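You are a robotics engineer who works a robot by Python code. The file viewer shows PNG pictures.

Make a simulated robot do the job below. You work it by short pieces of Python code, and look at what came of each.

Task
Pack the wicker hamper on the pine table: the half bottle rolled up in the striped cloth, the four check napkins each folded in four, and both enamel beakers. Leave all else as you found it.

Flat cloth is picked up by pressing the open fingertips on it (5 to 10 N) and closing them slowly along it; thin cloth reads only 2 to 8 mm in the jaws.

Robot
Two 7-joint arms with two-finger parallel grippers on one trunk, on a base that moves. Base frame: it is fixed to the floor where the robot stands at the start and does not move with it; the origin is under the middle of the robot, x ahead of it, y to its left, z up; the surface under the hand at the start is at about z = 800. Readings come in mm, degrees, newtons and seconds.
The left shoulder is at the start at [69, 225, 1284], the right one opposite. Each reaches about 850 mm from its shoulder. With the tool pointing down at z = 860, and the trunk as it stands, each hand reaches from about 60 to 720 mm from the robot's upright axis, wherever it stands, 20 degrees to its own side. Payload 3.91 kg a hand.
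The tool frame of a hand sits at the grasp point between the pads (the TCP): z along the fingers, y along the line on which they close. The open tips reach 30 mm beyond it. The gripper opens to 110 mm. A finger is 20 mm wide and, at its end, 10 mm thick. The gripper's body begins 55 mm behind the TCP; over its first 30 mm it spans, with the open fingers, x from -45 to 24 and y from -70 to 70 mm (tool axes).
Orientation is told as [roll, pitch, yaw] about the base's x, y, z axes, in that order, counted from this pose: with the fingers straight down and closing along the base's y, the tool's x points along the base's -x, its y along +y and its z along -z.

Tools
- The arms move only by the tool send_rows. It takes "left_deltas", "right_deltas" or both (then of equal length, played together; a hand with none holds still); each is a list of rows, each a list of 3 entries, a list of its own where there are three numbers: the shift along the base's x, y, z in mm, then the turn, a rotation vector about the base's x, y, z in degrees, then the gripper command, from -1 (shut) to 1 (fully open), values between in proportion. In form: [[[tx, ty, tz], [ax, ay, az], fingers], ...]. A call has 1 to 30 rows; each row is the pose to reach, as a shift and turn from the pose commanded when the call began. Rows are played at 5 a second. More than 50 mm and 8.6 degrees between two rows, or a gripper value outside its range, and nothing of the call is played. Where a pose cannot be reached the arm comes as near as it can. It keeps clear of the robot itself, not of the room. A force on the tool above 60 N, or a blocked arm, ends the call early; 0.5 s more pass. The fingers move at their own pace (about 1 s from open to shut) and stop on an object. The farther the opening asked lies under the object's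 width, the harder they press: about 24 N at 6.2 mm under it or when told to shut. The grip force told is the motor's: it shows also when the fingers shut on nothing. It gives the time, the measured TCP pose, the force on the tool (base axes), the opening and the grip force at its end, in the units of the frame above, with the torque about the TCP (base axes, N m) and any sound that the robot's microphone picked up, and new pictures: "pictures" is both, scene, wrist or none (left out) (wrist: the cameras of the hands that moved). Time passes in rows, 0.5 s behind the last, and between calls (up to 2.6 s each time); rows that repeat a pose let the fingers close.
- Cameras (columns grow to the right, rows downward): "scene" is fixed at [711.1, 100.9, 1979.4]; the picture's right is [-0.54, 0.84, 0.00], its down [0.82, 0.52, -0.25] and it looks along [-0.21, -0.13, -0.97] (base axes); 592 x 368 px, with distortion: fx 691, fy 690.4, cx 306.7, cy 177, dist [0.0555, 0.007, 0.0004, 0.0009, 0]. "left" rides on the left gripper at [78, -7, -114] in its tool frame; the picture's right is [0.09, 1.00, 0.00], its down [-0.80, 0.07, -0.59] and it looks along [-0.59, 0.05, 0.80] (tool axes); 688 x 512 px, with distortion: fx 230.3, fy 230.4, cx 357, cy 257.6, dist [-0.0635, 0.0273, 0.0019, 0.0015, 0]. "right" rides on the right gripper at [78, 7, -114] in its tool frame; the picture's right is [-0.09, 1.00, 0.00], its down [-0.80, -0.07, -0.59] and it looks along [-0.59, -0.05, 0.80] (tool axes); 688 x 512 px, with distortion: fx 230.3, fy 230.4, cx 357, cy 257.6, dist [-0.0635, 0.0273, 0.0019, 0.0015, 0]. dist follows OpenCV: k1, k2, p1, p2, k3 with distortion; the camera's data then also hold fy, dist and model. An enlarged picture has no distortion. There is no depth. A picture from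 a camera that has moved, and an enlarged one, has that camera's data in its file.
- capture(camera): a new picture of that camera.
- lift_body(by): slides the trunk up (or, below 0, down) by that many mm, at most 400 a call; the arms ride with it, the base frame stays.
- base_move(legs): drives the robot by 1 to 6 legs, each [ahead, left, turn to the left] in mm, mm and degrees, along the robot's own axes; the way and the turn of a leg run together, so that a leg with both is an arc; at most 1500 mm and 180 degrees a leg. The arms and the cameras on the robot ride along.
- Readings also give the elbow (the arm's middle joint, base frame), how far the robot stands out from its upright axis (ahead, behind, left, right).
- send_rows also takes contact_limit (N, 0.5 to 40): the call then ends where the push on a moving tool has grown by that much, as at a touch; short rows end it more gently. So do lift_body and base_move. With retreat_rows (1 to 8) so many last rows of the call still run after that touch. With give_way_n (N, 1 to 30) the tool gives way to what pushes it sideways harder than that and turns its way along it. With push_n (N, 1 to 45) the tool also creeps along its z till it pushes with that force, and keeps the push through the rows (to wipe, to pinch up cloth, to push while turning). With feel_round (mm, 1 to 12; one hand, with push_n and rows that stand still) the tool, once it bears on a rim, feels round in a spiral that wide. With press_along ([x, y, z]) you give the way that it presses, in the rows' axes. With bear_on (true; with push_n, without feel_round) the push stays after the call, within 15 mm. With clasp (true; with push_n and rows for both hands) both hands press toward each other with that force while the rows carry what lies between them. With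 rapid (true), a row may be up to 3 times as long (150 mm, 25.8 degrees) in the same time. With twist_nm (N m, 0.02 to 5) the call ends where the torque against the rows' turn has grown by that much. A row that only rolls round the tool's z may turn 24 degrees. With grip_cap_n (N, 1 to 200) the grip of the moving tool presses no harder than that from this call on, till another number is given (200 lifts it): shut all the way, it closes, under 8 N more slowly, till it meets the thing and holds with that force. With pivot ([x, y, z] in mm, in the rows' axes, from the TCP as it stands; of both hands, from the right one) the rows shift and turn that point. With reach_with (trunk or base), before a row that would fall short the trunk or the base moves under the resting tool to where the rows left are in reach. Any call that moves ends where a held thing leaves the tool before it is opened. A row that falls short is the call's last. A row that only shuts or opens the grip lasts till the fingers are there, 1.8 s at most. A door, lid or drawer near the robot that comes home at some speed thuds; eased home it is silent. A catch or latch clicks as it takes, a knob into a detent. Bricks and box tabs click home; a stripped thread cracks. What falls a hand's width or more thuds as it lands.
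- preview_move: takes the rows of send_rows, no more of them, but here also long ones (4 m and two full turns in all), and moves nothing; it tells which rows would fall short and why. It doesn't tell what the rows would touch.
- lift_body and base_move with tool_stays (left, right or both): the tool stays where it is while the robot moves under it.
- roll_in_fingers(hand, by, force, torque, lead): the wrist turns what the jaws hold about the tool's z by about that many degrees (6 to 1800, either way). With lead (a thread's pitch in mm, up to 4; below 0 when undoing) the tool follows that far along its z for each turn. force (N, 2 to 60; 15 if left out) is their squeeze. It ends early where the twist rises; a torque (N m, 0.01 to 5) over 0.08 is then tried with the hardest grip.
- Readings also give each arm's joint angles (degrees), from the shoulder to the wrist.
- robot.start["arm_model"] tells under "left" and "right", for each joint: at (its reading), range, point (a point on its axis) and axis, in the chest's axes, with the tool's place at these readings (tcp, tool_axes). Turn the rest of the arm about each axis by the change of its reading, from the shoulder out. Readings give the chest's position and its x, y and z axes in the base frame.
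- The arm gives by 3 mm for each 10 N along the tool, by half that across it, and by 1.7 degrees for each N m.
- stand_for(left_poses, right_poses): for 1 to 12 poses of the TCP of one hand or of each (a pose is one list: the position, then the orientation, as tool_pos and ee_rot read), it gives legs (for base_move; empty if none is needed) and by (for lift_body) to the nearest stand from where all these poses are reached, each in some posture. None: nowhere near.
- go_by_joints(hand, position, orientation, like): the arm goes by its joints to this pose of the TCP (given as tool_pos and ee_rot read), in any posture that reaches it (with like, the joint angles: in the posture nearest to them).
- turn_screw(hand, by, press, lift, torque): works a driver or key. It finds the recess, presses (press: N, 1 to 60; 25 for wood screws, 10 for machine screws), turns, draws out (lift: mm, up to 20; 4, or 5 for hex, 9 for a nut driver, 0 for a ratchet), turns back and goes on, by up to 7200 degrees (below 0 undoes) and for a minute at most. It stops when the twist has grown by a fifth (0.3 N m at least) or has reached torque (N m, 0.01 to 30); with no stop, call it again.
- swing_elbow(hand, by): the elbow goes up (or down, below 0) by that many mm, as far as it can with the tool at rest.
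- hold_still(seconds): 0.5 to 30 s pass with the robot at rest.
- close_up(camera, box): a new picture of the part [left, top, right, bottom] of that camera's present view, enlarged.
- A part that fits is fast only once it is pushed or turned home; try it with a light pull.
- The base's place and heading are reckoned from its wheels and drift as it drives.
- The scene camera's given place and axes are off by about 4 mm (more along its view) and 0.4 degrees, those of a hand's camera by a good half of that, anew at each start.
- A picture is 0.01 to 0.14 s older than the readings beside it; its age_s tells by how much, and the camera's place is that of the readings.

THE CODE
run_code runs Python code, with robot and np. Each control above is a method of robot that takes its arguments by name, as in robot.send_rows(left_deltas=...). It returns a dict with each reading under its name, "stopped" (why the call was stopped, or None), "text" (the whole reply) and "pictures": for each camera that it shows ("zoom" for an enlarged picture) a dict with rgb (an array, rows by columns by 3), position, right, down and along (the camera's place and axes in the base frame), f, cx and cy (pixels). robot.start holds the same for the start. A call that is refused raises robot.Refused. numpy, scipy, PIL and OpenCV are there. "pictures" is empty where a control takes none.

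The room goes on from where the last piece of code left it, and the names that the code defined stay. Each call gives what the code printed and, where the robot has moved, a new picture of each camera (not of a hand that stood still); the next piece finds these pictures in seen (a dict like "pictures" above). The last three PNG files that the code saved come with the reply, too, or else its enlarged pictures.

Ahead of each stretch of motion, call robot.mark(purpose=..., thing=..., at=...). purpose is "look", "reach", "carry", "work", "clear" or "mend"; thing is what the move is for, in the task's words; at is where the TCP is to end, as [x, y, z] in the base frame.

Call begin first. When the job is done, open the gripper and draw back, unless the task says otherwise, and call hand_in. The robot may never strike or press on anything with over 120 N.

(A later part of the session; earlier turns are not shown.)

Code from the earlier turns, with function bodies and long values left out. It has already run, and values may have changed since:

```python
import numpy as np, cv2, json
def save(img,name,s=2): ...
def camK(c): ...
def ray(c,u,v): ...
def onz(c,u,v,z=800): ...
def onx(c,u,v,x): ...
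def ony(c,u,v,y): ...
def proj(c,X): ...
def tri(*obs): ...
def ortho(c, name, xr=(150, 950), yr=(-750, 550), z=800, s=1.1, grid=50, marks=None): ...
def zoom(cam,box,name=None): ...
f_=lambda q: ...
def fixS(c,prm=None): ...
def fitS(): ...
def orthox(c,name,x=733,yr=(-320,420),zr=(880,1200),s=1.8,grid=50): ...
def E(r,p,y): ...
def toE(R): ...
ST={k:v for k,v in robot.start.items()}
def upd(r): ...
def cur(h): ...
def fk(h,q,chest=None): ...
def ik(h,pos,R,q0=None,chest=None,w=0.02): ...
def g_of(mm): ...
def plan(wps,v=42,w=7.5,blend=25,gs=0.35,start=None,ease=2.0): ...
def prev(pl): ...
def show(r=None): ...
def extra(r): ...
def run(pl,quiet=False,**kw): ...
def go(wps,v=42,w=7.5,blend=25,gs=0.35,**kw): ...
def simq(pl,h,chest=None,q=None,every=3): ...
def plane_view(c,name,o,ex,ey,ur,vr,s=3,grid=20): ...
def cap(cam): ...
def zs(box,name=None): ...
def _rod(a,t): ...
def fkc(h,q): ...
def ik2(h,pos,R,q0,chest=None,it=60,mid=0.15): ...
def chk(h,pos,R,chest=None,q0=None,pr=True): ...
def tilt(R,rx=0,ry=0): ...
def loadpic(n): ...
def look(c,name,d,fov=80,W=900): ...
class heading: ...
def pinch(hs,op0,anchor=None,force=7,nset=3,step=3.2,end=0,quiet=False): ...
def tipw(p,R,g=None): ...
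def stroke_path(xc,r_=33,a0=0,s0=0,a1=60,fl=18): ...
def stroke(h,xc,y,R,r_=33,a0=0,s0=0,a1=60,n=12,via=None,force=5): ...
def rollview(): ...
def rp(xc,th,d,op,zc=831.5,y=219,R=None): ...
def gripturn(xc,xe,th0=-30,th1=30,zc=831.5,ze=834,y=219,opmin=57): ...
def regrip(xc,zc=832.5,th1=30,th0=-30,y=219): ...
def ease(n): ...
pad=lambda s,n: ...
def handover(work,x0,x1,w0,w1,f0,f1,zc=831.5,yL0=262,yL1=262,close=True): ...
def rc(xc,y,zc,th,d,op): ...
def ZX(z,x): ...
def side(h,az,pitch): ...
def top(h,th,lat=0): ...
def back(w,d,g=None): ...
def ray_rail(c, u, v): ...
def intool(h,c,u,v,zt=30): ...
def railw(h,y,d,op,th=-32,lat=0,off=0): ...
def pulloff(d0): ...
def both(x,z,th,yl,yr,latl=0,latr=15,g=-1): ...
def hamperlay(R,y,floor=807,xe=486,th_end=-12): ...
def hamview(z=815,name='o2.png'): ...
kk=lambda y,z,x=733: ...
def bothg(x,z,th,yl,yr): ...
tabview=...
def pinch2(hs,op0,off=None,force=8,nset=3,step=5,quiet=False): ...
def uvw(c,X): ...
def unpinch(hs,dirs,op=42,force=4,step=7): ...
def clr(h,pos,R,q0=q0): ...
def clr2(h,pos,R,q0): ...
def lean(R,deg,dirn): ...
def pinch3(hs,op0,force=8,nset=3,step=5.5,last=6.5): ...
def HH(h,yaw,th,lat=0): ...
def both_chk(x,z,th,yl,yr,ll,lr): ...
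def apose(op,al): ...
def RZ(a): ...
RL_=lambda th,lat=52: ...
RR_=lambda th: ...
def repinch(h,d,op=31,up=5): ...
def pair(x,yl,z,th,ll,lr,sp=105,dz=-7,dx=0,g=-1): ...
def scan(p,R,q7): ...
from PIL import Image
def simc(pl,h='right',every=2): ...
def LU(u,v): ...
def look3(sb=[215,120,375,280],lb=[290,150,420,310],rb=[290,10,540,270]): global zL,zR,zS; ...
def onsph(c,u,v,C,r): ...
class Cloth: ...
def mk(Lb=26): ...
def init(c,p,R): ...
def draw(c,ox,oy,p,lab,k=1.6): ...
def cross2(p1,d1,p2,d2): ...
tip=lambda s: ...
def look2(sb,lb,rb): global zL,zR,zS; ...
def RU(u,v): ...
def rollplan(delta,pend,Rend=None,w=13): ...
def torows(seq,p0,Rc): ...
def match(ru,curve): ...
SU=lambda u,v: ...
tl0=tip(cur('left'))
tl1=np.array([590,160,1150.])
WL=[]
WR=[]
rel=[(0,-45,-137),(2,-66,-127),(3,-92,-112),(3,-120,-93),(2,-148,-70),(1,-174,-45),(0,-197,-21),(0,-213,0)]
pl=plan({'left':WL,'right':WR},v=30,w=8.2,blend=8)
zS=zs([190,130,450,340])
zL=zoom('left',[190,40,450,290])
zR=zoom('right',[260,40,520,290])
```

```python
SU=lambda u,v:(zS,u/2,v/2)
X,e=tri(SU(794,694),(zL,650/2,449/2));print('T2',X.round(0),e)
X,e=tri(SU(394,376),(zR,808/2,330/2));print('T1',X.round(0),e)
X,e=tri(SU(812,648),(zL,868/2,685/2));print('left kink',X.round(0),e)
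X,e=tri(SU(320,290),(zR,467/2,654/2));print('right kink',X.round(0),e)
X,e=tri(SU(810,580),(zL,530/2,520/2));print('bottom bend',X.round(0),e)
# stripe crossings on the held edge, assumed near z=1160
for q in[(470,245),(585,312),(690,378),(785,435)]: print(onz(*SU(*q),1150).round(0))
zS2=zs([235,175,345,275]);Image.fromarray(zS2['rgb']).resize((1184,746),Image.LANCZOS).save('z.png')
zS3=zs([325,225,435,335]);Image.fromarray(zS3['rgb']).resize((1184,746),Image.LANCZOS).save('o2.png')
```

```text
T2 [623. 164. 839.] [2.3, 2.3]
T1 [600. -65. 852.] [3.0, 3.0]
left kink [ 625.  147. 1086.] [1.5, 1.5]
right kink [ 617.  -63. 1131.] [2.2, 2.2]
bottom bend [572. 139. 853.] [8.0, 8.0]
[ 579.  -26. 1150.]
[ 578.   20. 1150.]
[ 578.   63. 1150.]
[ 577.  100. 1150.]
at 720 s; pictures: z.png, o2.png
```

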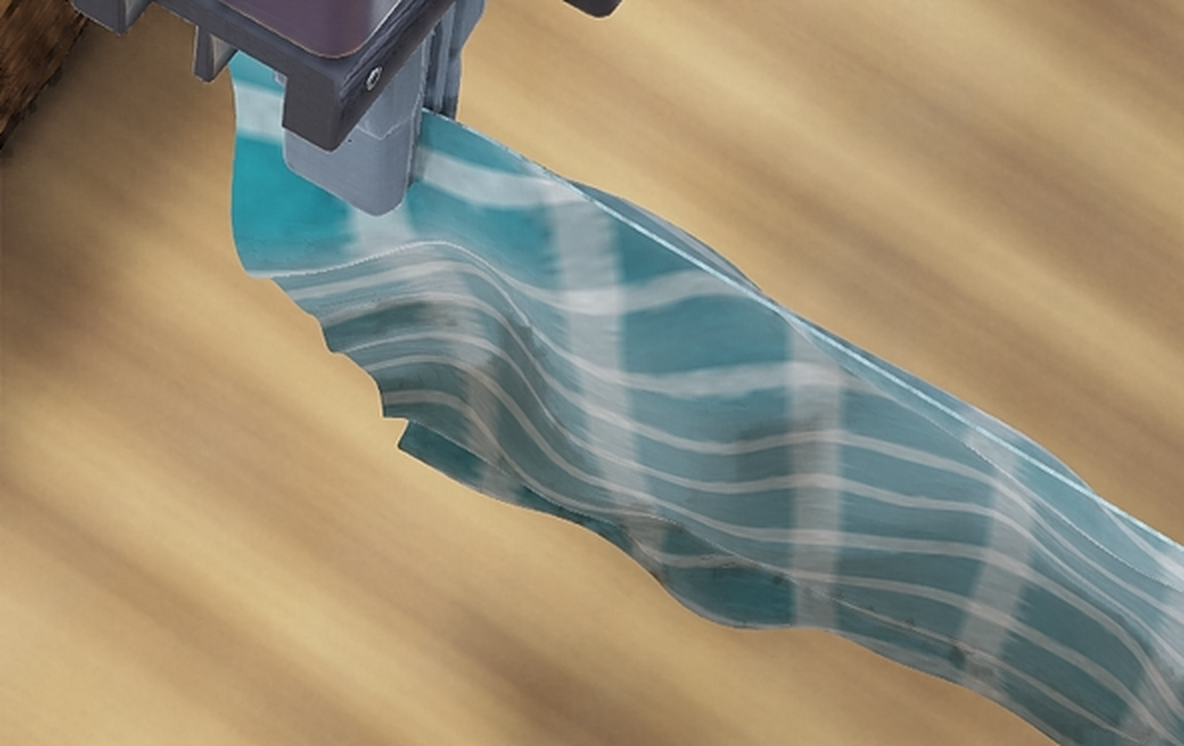

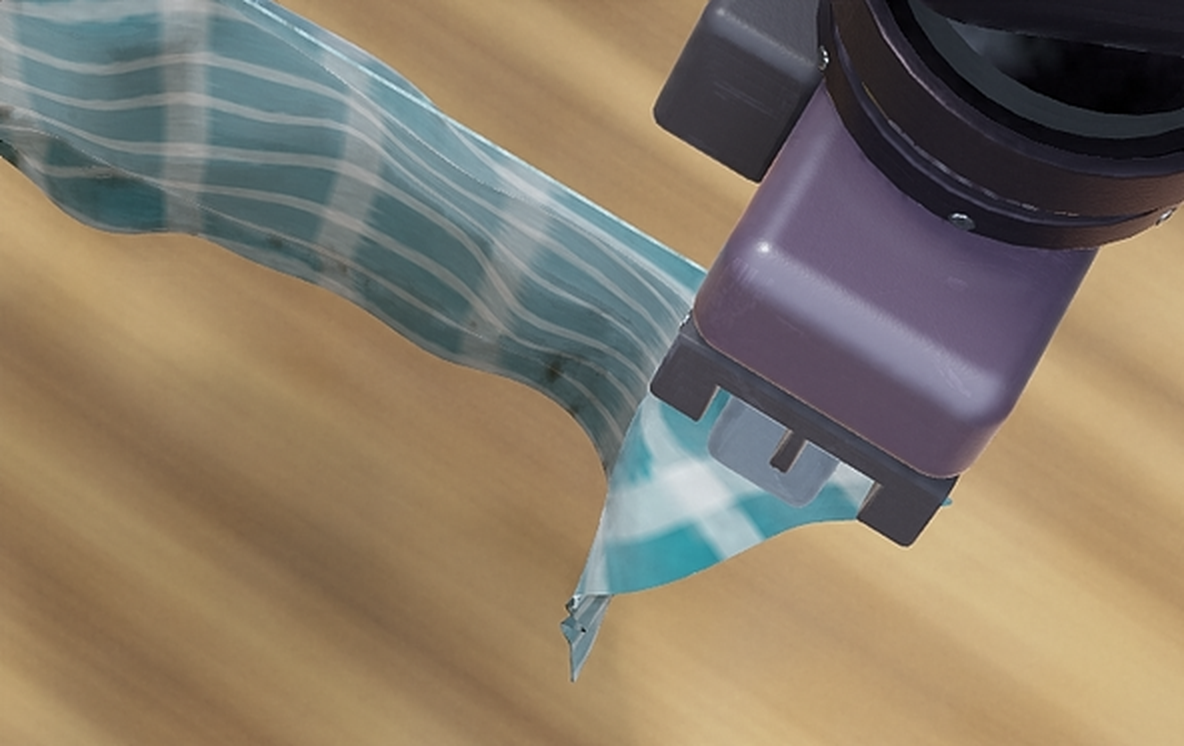

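```python
def two(x,z,th,yl,yr,ll,lr,al=0,ar=0,g=-1):
    return tipw([x,yl,z],HH('left',-90+al,th,ll),g),tipw([x,yr,z],HH('right',90+ar,th,lr),g)
def twoplan(L,**kw):
    W=[two(*a) for a in L];return plan({'left':[w[0] for w in W],'right':[w[1] for w in W]},**kw)
LA=[(604,1135,-22,166,-57,-13,-3),(604,1106,-22,166,-57,-14,-4),(580,1078,-22,166,-57,-14,-4),(498,999,-14,166,-57,-14,-4),(416,916,-5,166,-57,-13,-3)]
pl=twoplan(LA,v=20,w=5,blend=12)
simq(pl,'left',every=6);simc(pl,every=6);r=prev(pl)
```

```text
0 [ 581.  158. 1175.] [ 127.   28. -119.   93.  -72.   10.   63.] 0.0 0.0 elbow [ 293.  350. 1452.]
6 [ 561.  159. 1097.] [ 121.   21. -124.   96.  -73.    2.   73.] 0.0 0.0 elbow [ 320.  320. 1432.]
12 [ 482.  159. 1018.] [ 115.   23. -125.  107.  -72.   -0.   81.] 0.0 0.0 elbow [ 331.  330. 1401.]
18 [413. 159. 945.] [ 106.   24. -128.  112.  -68.   -3.   85.] 0.0 0.0 elbow [ 343.  332. 1362.]
0 [ 581.  -55. 1175.] q [ 133.   14. -127.   92.  -54.   20.   77.] err 0 0.0 elbow [ 293. -283. 1487.] wrist [ 510.  -67. 1351.] post 276
6 [ 561.  -55. 1098.] q [ 127.    8. -130.   94.  -56.   13.   84.] err 0 0.0 elbow [ 316. -252. 1465.] wrist [ 493.  -42. 1275.] post 285
12 [ 482.  -55. 1019.] q [ 121.    9. -130.  104.  -54.    9.   91.] err 0 0.0 elbow [ 333. -258. 1437.] wrist [ 440.  -42. 1204.] post 285
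18 [413. -55. 946.] q [ 112.    9. -132.  109.  -51.    5.   95.] err 0 0.0 elbow [ 351. -256. 1396.] wrist [ 397.  -45. 1135.] post 286
every row is in reach
at 720 s; pictures: scene
```

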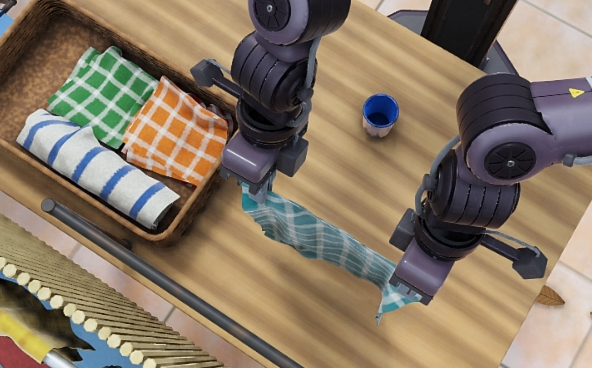

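```python
pl=twoplan([(604,1128,-22,166,-57,-14,-4)],v=14,w=4)
robot.mark(purpose='work',thing='first fold of the teal check napkin',at=list(map(float,pl['right'][-1][0].round(0))))
r=run(pl)
zS=zs([200,150,450,350]);Image.fromarray(zS['rgb']).resize((1184,746),Image.LANCZOS).save('z.png')
```

```text
>> left joints allow a turn about the tool's z of: [250.0, -110.0]
  >> right joints allow a turn about the tool's z of: [100.0, -260.0]
  >> stops so far: 1
L [593.5, 157.8, 1154.9] [22.9, 13.0, -84.4] F [-0.4, -1.5, 1.7] op 1.8 gf 24.1 q [126, 19, -124, 89, -74, 9, 68]
R [593.6, -55.5, 1155.5] [-22.3, 3.8, 88.6] F [-0.1, 3.4, -1.6] op 1.8 gf 24.4 q [130, 8, -127, 86, -61, 18, 77]
t 721.4 chest [4.4, -1.2, 1294.7] base [3.9, 0.6, -0.1]
at 722 s; pictures: scene, right, left, z.png
```

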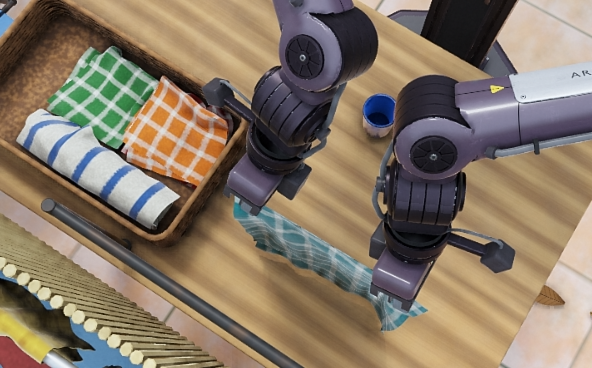

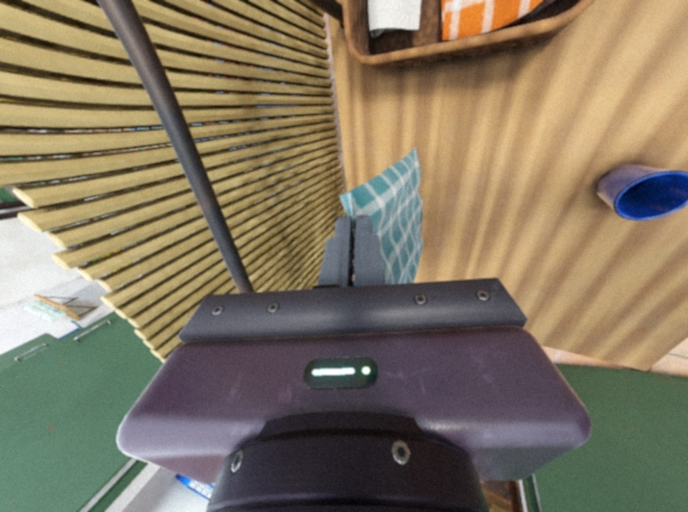

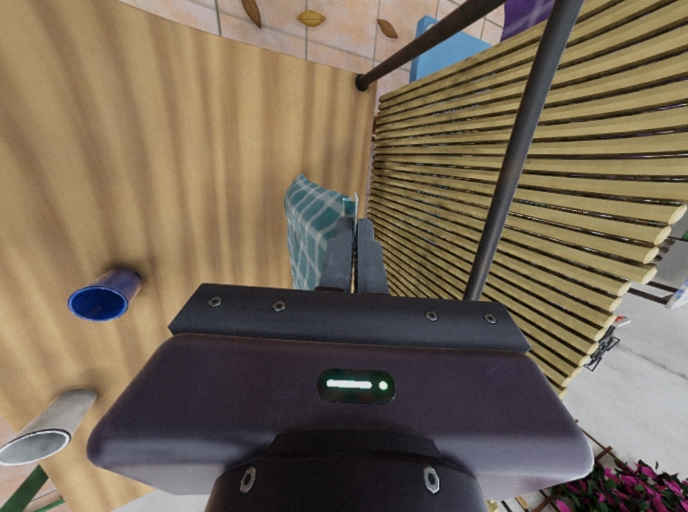

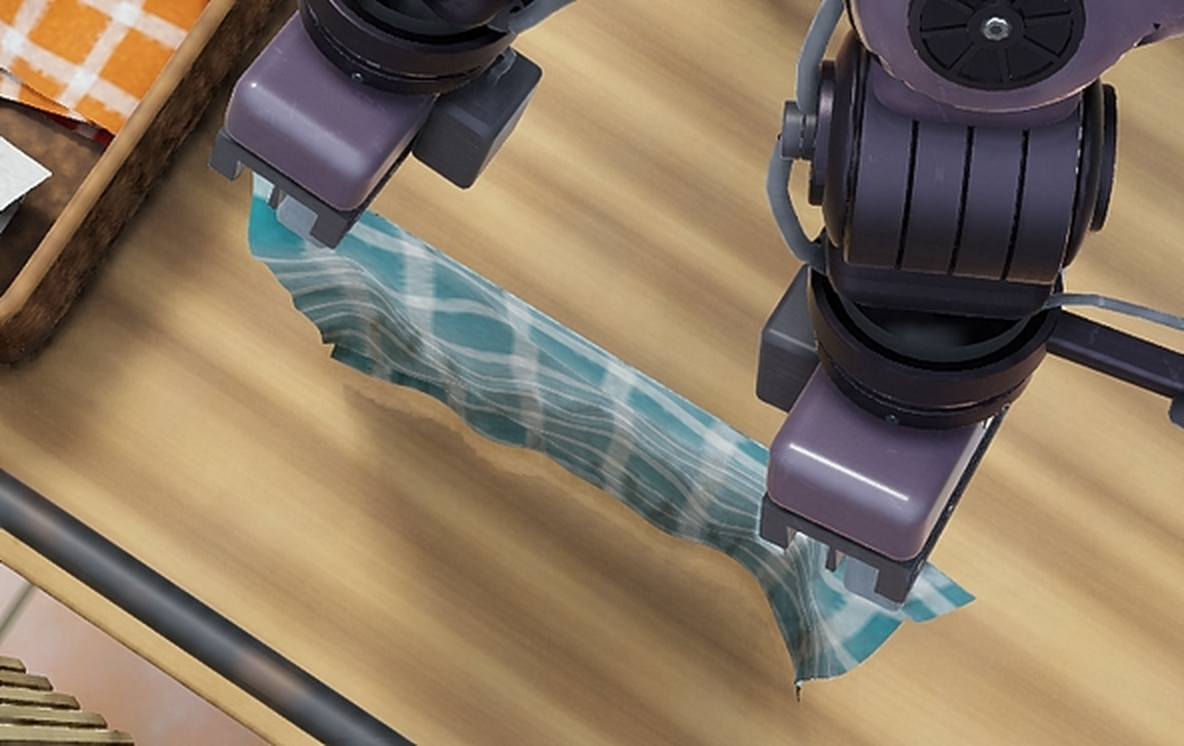

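```python
pl=twoplan(LA[1:],v=20,w=5,blend=12)
robot.mark(purpose='work',thing='first fold of the teal check napkin',at=list(map(float,pl['right'][-1][0].round(0))))
r=run(pl)
tabview()
```

```text
>> left joints allow a turn about the tool's z of: [260.0, -90.0]
  >> right joints allow a turn about the tool's z of: [90.0, -270.0]
  >> stops so far: 1
L [413.1, 160.0, 944.8] [5.2, 12.9, -88.9] F [2.6, -2.0, 1.1] op 1.8 gf 24.2 q [107, 24, -129, 113, -67, -4, 85]
R [412.3, -54.3, 945.8] [-5.3, 3.2, 89.6] F [1.3, 2.1, -0.7] op 1.8 gf 24.0 q [110, 10, -130, 109, -54, 3, 95]
t 725.4 chest [3.6, -0.5, 1295.8] base [3.9, 0.6, -0.1]
at 726 s; pictures: scene, right, left, o2.png
```

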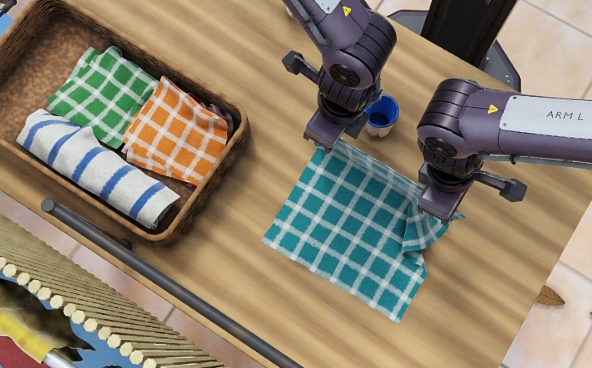

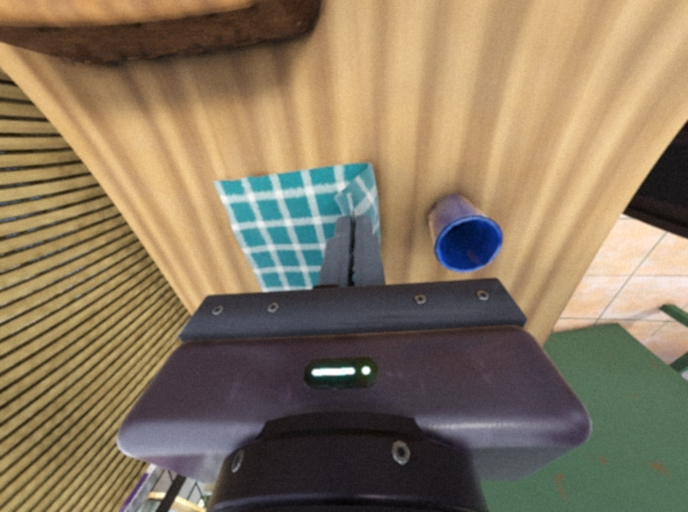

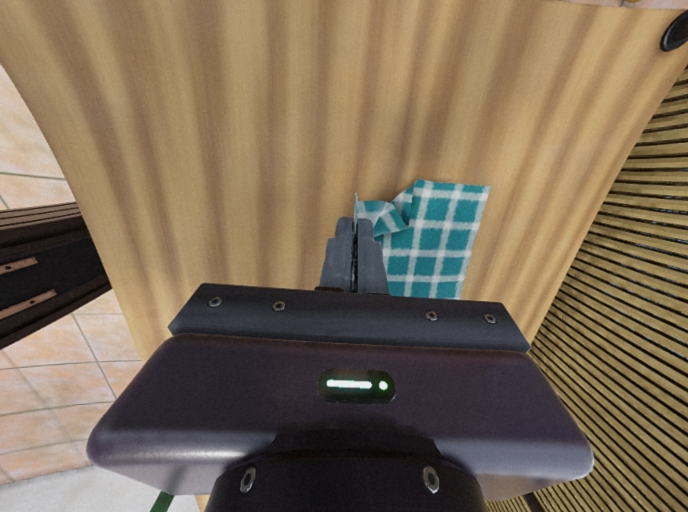

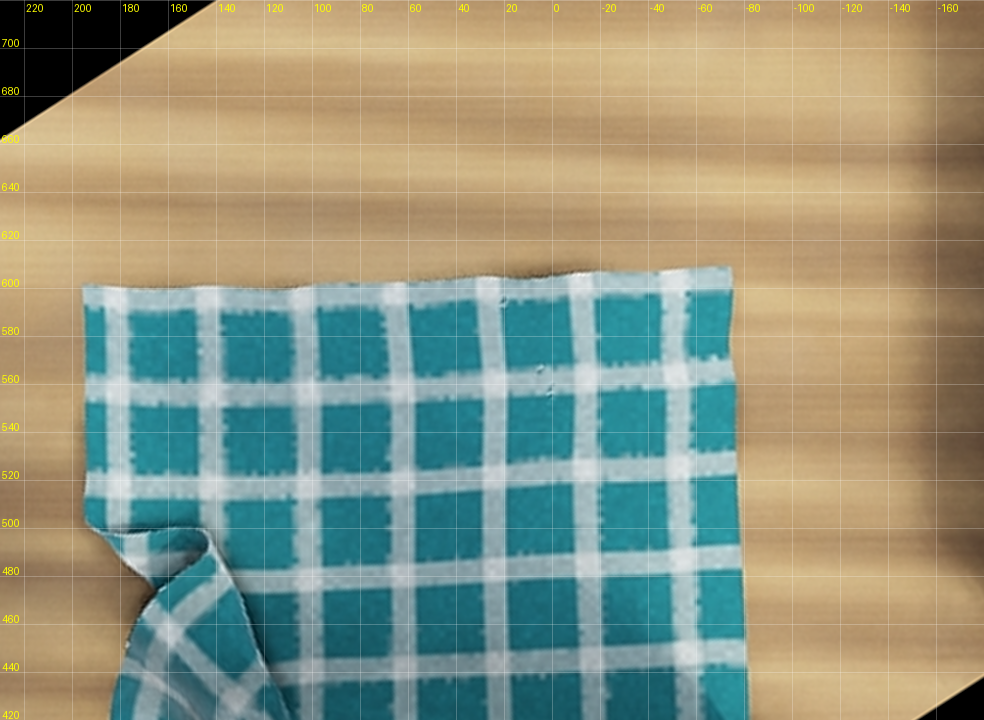

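```python
pl=twoplan([(385,948,-14,167,-57,-14,-3,9,-4),(358,958,-20,168,-57,-14,-3,16,-8)],v=16,w=4,blend=10)
r=prev(pl)
if 'every row' in r['text']:
    robot.mark(purpose='mend',thing='pull the tuck out of the teal napkin\'s side edge',at=list(map(float,pl['right'][-1][0].round(0))))
    r=run(pl)
    zS=zs([240,120,480,340]);Image.fromarray(zS['rgb']).resize((1184,746),Image.LANCZOS).save('z.png')
    zL=zoom('left',[320,140,540,310]);Image.fromarray(zL['rgb']).resize((1032,765),Image.LANCZOS).save('l.png')
```

```text
every row is in reach
  >> left joints allow a turn about the tool's z of: [310.0, -40.0]
  >> right joints allow a turn about the tool's z of: [50.0, -210.0]
  >> stops so far: 1
L [348.2, 160.3, 985.2] [22.9, 6.9, -70.2] F [0.3, -3.3, 0.2] op 1.8 gf 23.7 q [113, 20, -128, 136, -74, -18, 129]
R [348.8, -55.0, 986.2] [-20.1, -0.2, 81.5] F [1.3, 5.5, -0.4] op 1.8 gf 24.6 q [116, 7, -124, 130, -62, -14, 126]
t 727.7 chest [3.0, -0.4, 1295.2] base [4.0, 0.6, -0.1]
at 728 s; pictures: scene, right, left, z.png, l.png
```

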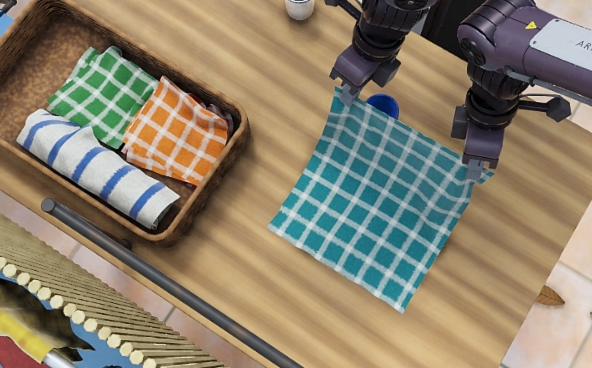

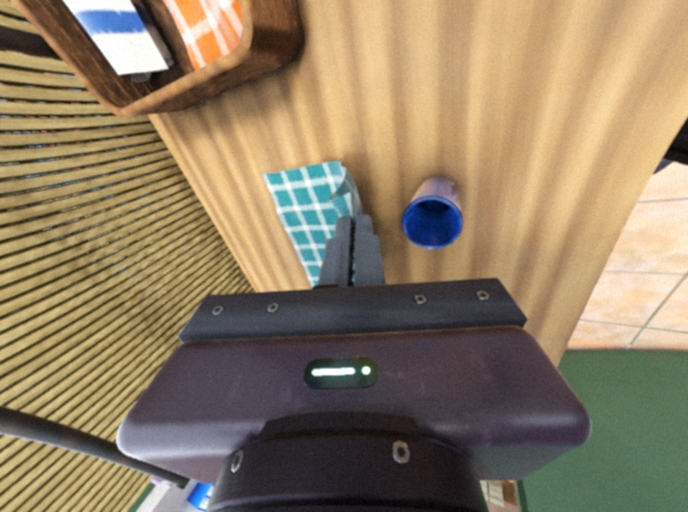

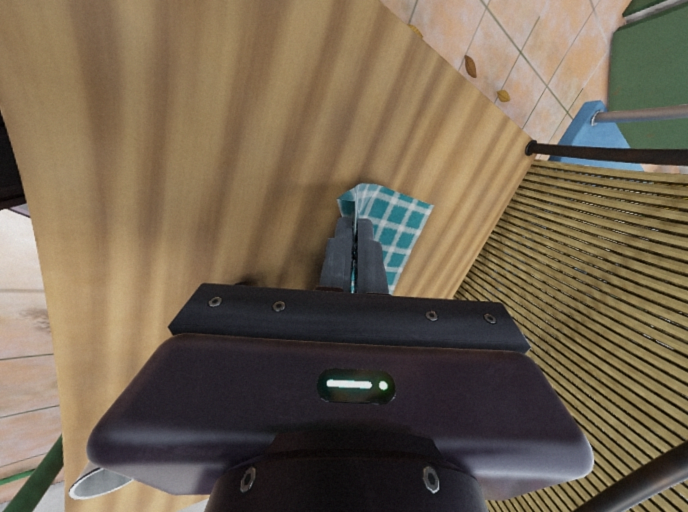

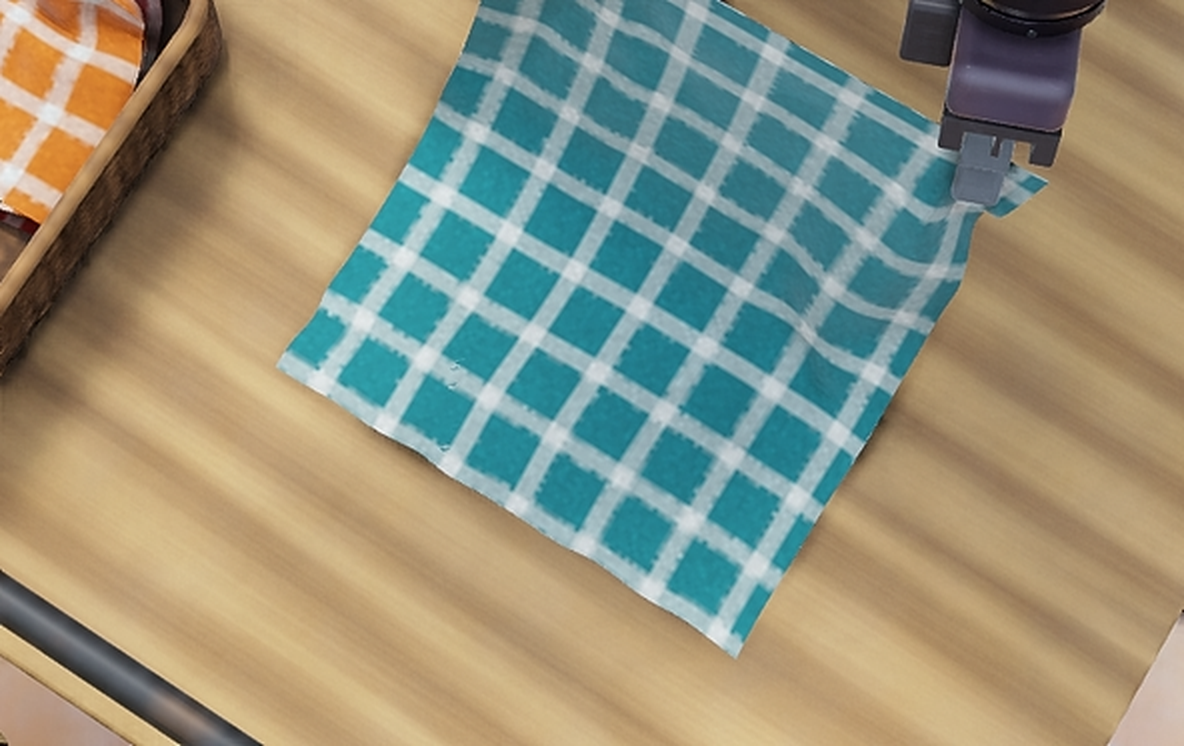

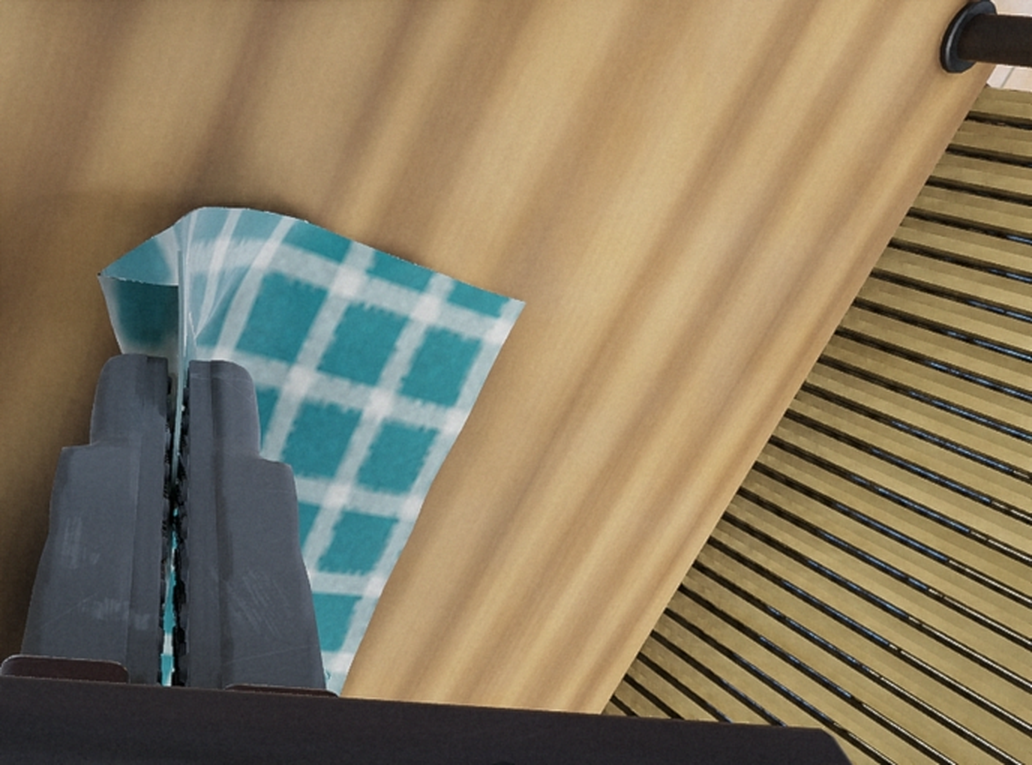

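```python
for q in[(276,366),(739,658),(450,468),(590,553),(400,180),(865,442),(325,297),(800,550)]: print(q,onz(zS,q[0]/2,q[1]/2,801).round(0))
print('left cam T2',onz(zL,525/1.5,302/1.5,801).round(0))
zR=zoom('right',[250,130,390,260],'r.png')
```

```text
(276, 366) [584. -78. 801.]
(739, 658) [582. 195. 801.]
(450, 468) [580.  24. 801.]
(590, 553) [578. 106. 801.]
(400, 180) [467. -78. 801.]
(865, 442) [455. 193. 801.]
(325, 297) [540. -77. 801.]
(800, 550) [520. 193. 801.]
left cam T2 [575. 192. 801.]
at 728 s; pictures: r.png
```

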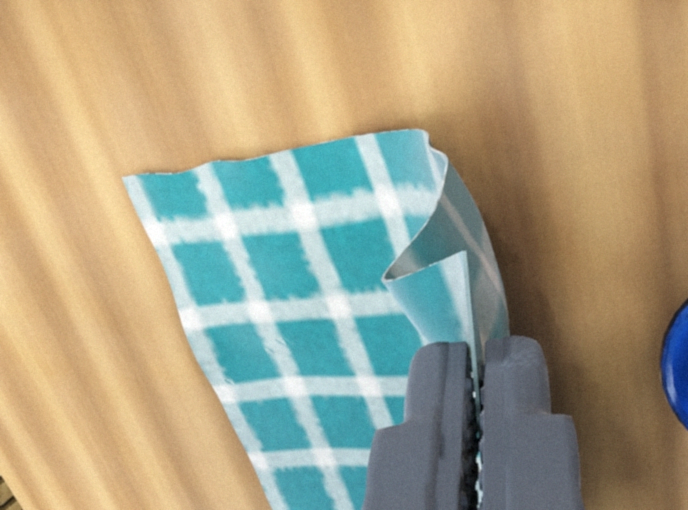

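```python
LB=[(400,932,-15,169,-55,-13,-3,8,-4),(442,890,-8,170,-53.5,-11,-2,-2,1),(497,848,-2,170.5,-52.5,-7,0,-12,8),(550,820,2,170.5,-52.5,-3,1,-19,13),(557,808,2,170.5,-52.5,-2,1,-20,13)]
pl=twoplan(LB,v=18,w=4,blend=10)
r=prev(pl)
if 'every row' in r['text']:
    robot.mark(purpose='work',thing='first fold of the teal check napkin',at=list(map(float,pl['right'][-1][0].round(0))))
    r=run(pl)
    def tabview(name='o2.png',z=803): ortho(zs([200,110,470,350]),name,xr=(380,680),yr=(-180,230),s=2.4,grid=20,z=z)
    tabview()
    zL=zoom('left',[250,130,470,300],'l.png');zR=zoom('right',[250,130,470,300],'r.png')
```

```text
every row is in reach
  >> left joints allow a turn about the tool's z of: [210.0, -160.0]
  >> right joints allow a turn about the tool's z of: [260.0, -230.0]
  >> stops so far: 1
L [557.5, 168.6, 839.1] [-2.4, 1.5, -110.2] F [-0.8, -5.6, 2.0] op 1.8 gf 23.7 q [85, 16, -125, 62, -58, 12, 30]
R [556.2, -51.2, 839.6] [1.7, -1.5, 103.0] F [0.0, 5.0, 3.2] op 1.8 gf 23.7 q [84, 1, -127, 53, -56, 18, 46]
t 731.6 chest [3.5, -0.7, 1295.5] base [3.9, 0.6, -0.1]
at 732 s; pictures: scene, right, left, o2.png, l.png, r.png
```

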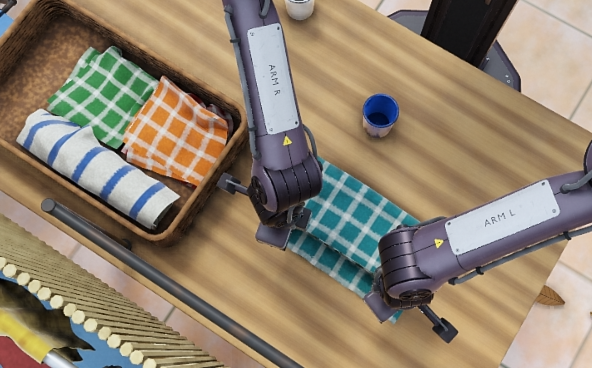

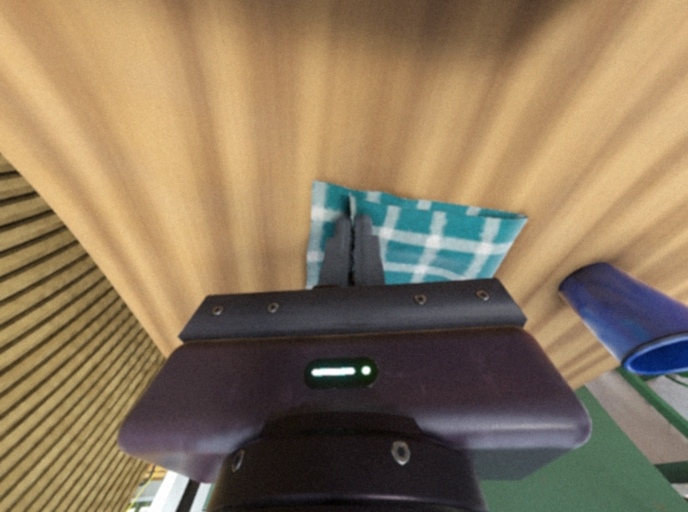

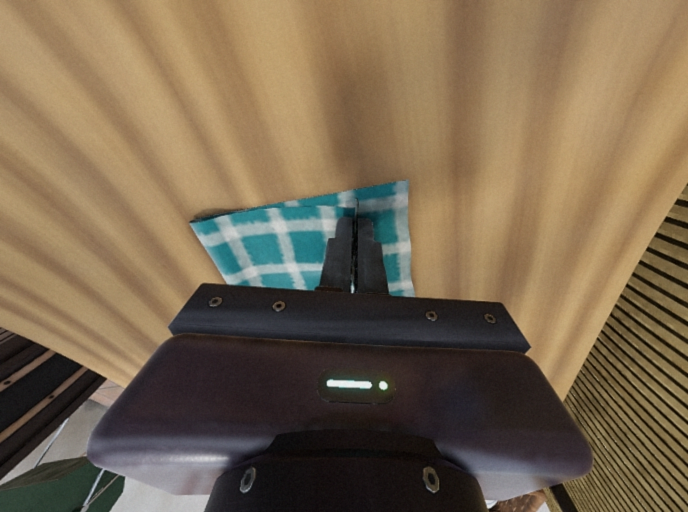

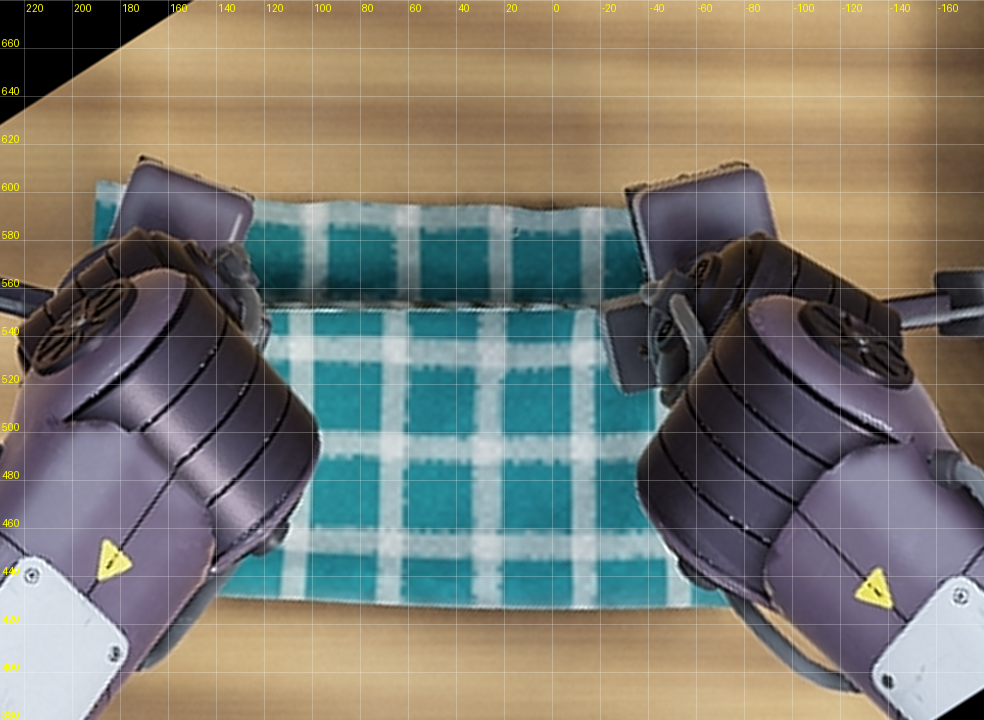

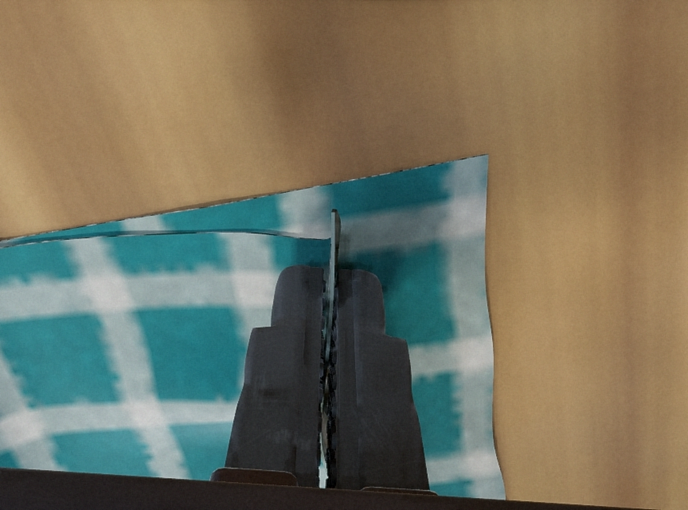

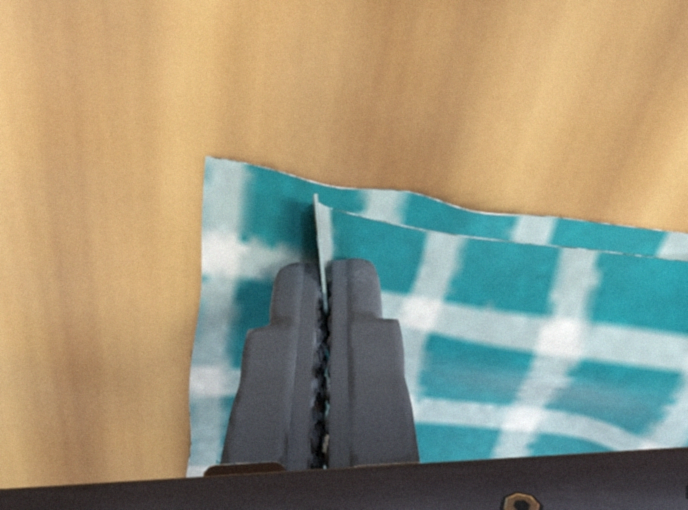

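```python
print('L bottom corner',onz(zL,488,155,801).round(0),'edge at finger',onz(zL,490,330,801).round(0),onz(zL,497,440,801).round(0))
print('L top side edge',[onz(zL,u,v,z_).round(0) for u,v,z_ in[(330,240,812),(200,233,811),(50,243,810)]],'bottom side',onz(zL,100,222,801).round(0))
print('R bottom corner',onz(zR,205,157,801).round(0),onz(zR,200,300,801).round(0))
print('R top side edge',[onz(zR,u,v,z_).round(0) for u,v,z_ in[(332,208,810),(450,235,810),(650,255,808)]],'bottom side',onz(zR,550,217,801).round(0))
print(tip(cur('left')).round(1),tip(cur('right')).round(1))
for z_ in(818,824,830):print(onz(zL,335,210,z_).round(0),onz(zR,316,194,z_).round(0))
```

```text
L bottom corner [597. 190. 801.] edge at finger [591. 144. 801.] [588. 106. 801.]
L top side edge [array([558., 183., 812.]), array([530., 191., 811.]), array([494., 197., 810.])] bottom side [503. 197. 801.]
R bottom corner [588. -77. 801.] [588. -40. 801.]
R top side edge [array([559., -72., 810.]), array([531., -69., 810.]), array([481., -69., 808.])] bottom side [506. -73. 801.]
[556.6 169.8 809.1] [555.2 -50.6 809.6]
[562. 192. 818.] [563. -78. 818.]
[563. 194. 824.] [564. -81. 824.]
[564. 196. 830.] [564. -83. 830.]
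at 732 s; pictures: none, as the robot has not moved
```

```python
RLr=HH('left',-110,2,-2);RRr=HH('right',103,2,1)
def st(dx,z,op): return tipw([579+dx,169,z],RLr,g_of(op) if op>0 else -1),tipw([571+dx,-50.5,z],RRr,g_of(op) if op>0 else -1)
S=[st(-15,810,0),st(-7,809,0),st(-1,807,0),st(0,805,0),st(1,804.5,8),st(4,804,16),st(8,804,22),st(13,804,22),st(22,804,22),st(32,804,22),st(41,806,22),st(46,814,22),st(48,830,22),st(48,846,22)]
pl={'left':[a[0] for a in S],'right':[a[1] for a in S]}
r=prev(pl)
if 'every row' in r['text']:
    robot.mark(purpose='work',thing='set down the held edge of the teal check napkin',at=list(map(float,pl['right'][-1][0].round(0))))
    r=run(pl)
    tabview()
    zL=zoom('left',[150,150,400,320],'l.png');zR=zoom('right',[310,150,560,320],'r.png')
```

```text
every row is in reach
  >> left joints allow a turn about the tool's z of: [200.0, -170.0]
  >> right joints allow a turn about the tool's z of: [210.0, -150.0]
  >> stops so far: 1
L [628.2, 169.8, 874.3] [-2.5, 1.2, -109.8] F [0.9, -0.1, -0.4] op 21.8 gf 0.0 q [83, 3, -128, 32, -64, 27, 17]
R [620.9, -53.9, 874.4] [2.0, -1.3, 102.9] F [0.6, -0.6, -1.5] op 21.8 gf 0.1 q [58, -7, -18, 23, -59, -75, -30]
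t 738.0 chest [4.9, -1.0, 1294.9] base [3.9, 0.6, -0.1]
at 738 s; pictures: scene, right, left, o2.png, l.png, r.png
```

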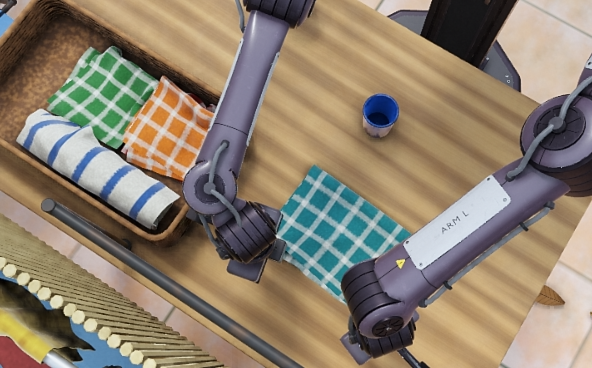

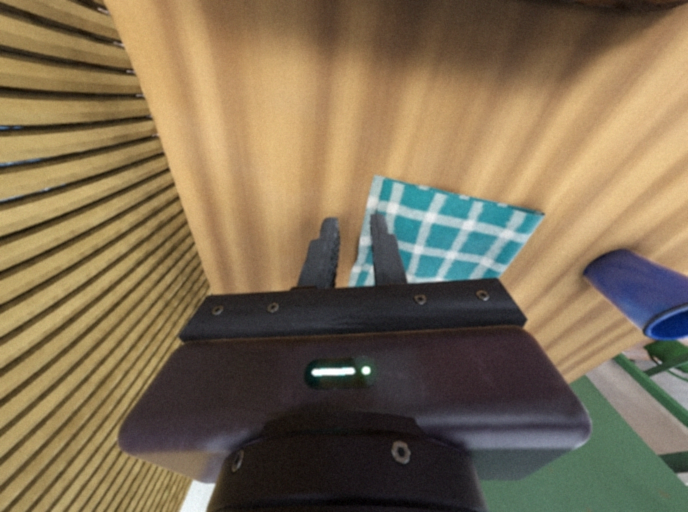

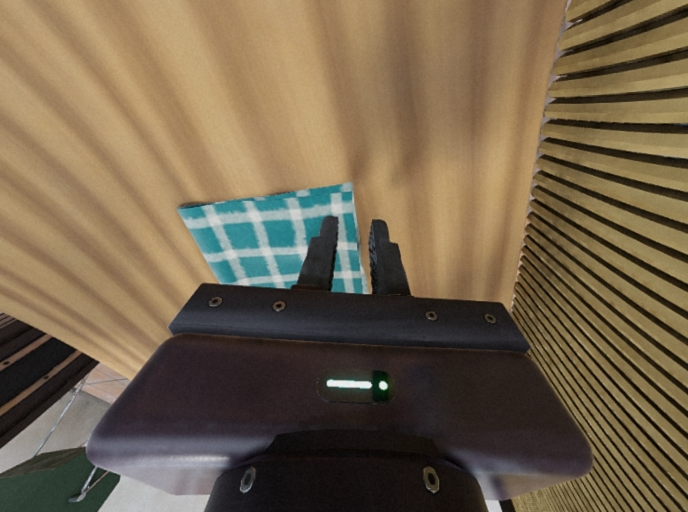

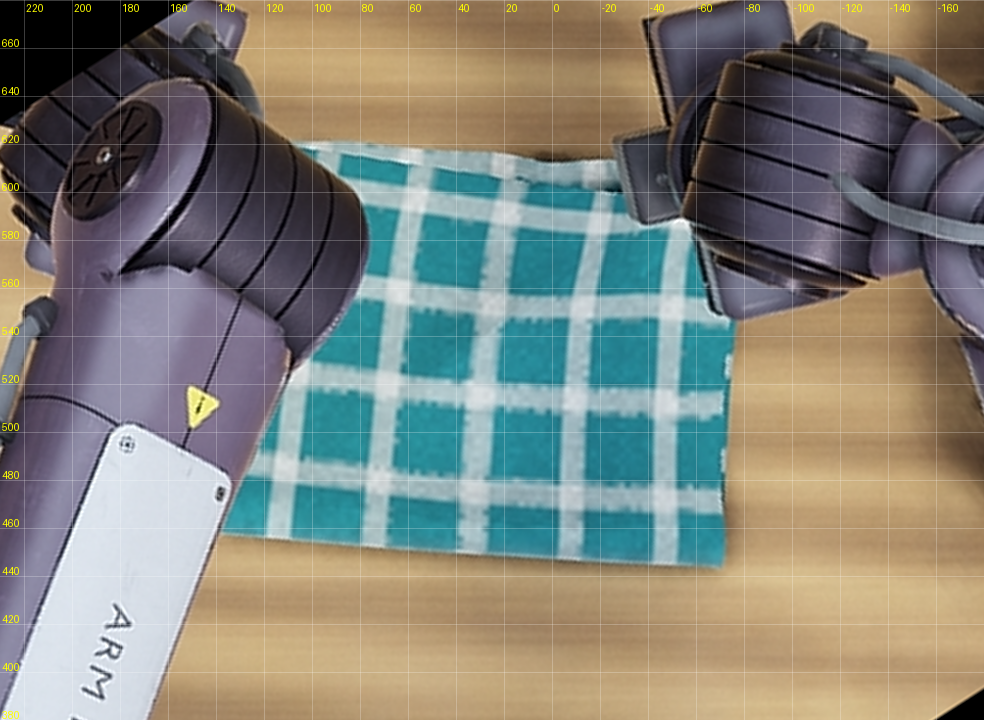

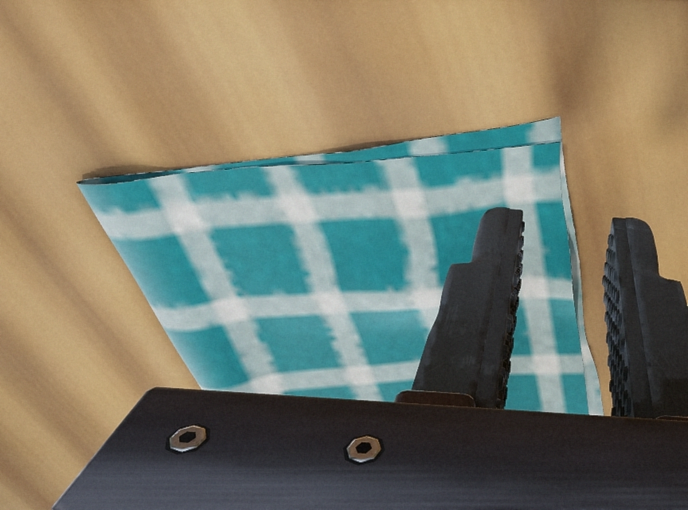

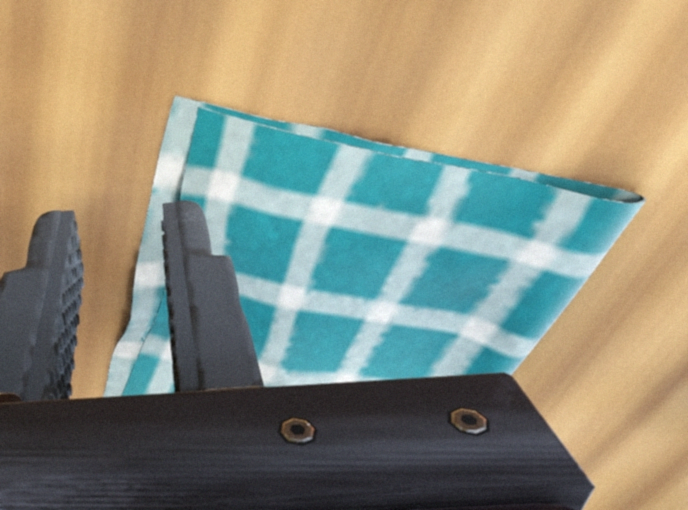

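```python
print(ST['right_elbow'] if 'right_elbow' in ST else [k for k in ST if 'elbow' in k])
print('L corners',onz(zL,561,118,801).round(0),onz(zL,560,142,804).round(0),onz(zL,77,182,806).round(0))
print('R corners',onz(zR,175,96,801).round(0),onz(zR,199,105,804).round(0),onz(zR,645,198,806).round(0))
Rp=E(0,0,176.5)
wr=[tipw([570,10,850],E(0,0,140),g_of(70)),tipw([531,60,835],Rp,g_of(100)),tipw([531,60,809],Rp,g_of(100)),tipw([525,32,803],E(0,0,133),g_of(100)),tipw([520,5,803],E(0,0,90),g_of(100)),tipw([520,-52,805],HH('right',90,0,3),g_of(70))]
wr+=[pair(*a)[1] for a in[(530,54,945,-4,15,2),(545,10,1018,-12,16,1),(570,-150,1018,-20,18,0),(590,-240,985,-23,19,-1),(538,-246,874,-19,20,-1),(489,-245,845,-11,20,-1)]]
pl=plan({'right':wr},v=30,w=7);simc(pl,every=4)
```

```text
[331.0, -184.0, 1153.0]
L corners [626. 188. 801.] [624. 182. 804.] [464. 208. 806.]
R corners [607. -78. 801.] [600. -77. 804.] [445. -66. 806.]
0 [617. -49. 875.] q [ 58.  -7. -19.  22. -59. -74. -33.] err 0 0.0 elbow [ 333. -182. 1154.] wrist [ 624.  -51. 1065.] post 288
4 [579.  -2. 879.] q [ 54.  -9. -25.  32. -72. -74. -40.] err 0 0.0 elbow [ 320. -169. 1136.] wrist [ 581.   -2. 1069.] post 288
8 [547.  39. 871.] q [ 52. -11. -33.  34. -76. -70. -56.] err 0 0.0 elbow [ 313. -155. 1130.] wrist [ 547.   39. 1061.] post 288
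12 [530.  56. 840.] q [ 50. -12. -40.  34. -70. -65. -66.] err 0 0.0 elbow [ 304. -151. 1120.] wrist [ 530.   56. 1030.] post 288
16 [526.  38. 834.] q [ 44. -10. -33.  41. -69. -73. -44.] err 0 0.0 elbow [ 287. -163. 1095.] wrist [ 526.   38. 1024.] post 288
20 [523.  20. 833.] q [ 37.  -9. -24.  49. -66. -81. -24.] err 0 0.0 elbow [ 264. -168. 1072.] wrist [ 523.   20. 1023.] post 288
24 [520. -12. 834.] q [ 30.  -8. -16.  58. -62. -88. -11.] err 0 0.0 elbow [ 236. -175. 1048.] wrist [ 520.  -15. 1024.] post 288
28 [524. -53. 909.] q [  25.  -19.    7.   75.  -70. -109.  -20.] err 0 0.0 elbow [ 209. -128. 1046.] wrist [ 517.  -61. 1098.] post 288
32 [ 536.  -83. 1017.] q [  22.  -13.   -7.   98.  -25. -114.  -57.] err 0 0.0 elbow [ 200. -153. 1033.] wrist [ 504.  -88. 1204.] post 288
36 [ 551. -188. 1040.] q [  22.   -7.    3.  105.  -20. -111.  -73.] err 0 0.0 elbow [ 199. -187. 1025.] wrist [ 497. -190. 1222.] post 288
40 [ 569. -302. 1021.] q [  22.   -4.   19.  102.  -23. -102.  -86.] err 0 0.0 elbow [ 202. -209. 1025.] wrist [ 500. -300. 1198.] post 288
44 [ 548. -348.  939.] q [ 15.  -2.  25.  98. -25. -91. -90.] err 0 0.0 elbow [ 166. -221. 1010.] wrist [ 481. -345. 1117.] post 288
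48 [ 483. -349.  867.] q [  6.  -2.  26.  98. -26. -92. -90.] err 0 0.0 elbow [ 120. -221.  998.] wrist [ 447. -346. 1054.] post 288
at 738 s; pictures: none, as the robot has not moved
```

```python
robot.mark(purpose='mend',thing='right elbow back up for the second fold of the teal napkin',at=list(map(float,cur('right')[0].round(0))))
r=upd(robot.swing_elbow(hand='right',by=100));extra(r);show();print(ST['right_elbow'])
```

```text
>> right hand out of reach, approached as far as the arm can: row 1
  >> stops so far: 1
L [628.1, 169.8, 874.3] [-2.5, 1.2, -109.8] F [2.0, -0.3, -0.4] op 21.8 gf 0.0 q [83, 3, -128, 32, -64, 27, 17]
R [622.0, -53.6, 874.4] [2.0, -1.3, 102.8] F [0.5, -1.4, -0.7] op 21.8 gf 0.0 q [70, -10, -34, 3, -62, -55, -24]
t 739.1 chest [4.8, -0.8, 1296.0] base [3.9, 0.6, -0.1]
[351.0, -163.0, 1210.0]
at 739 s; pictures: scene
```

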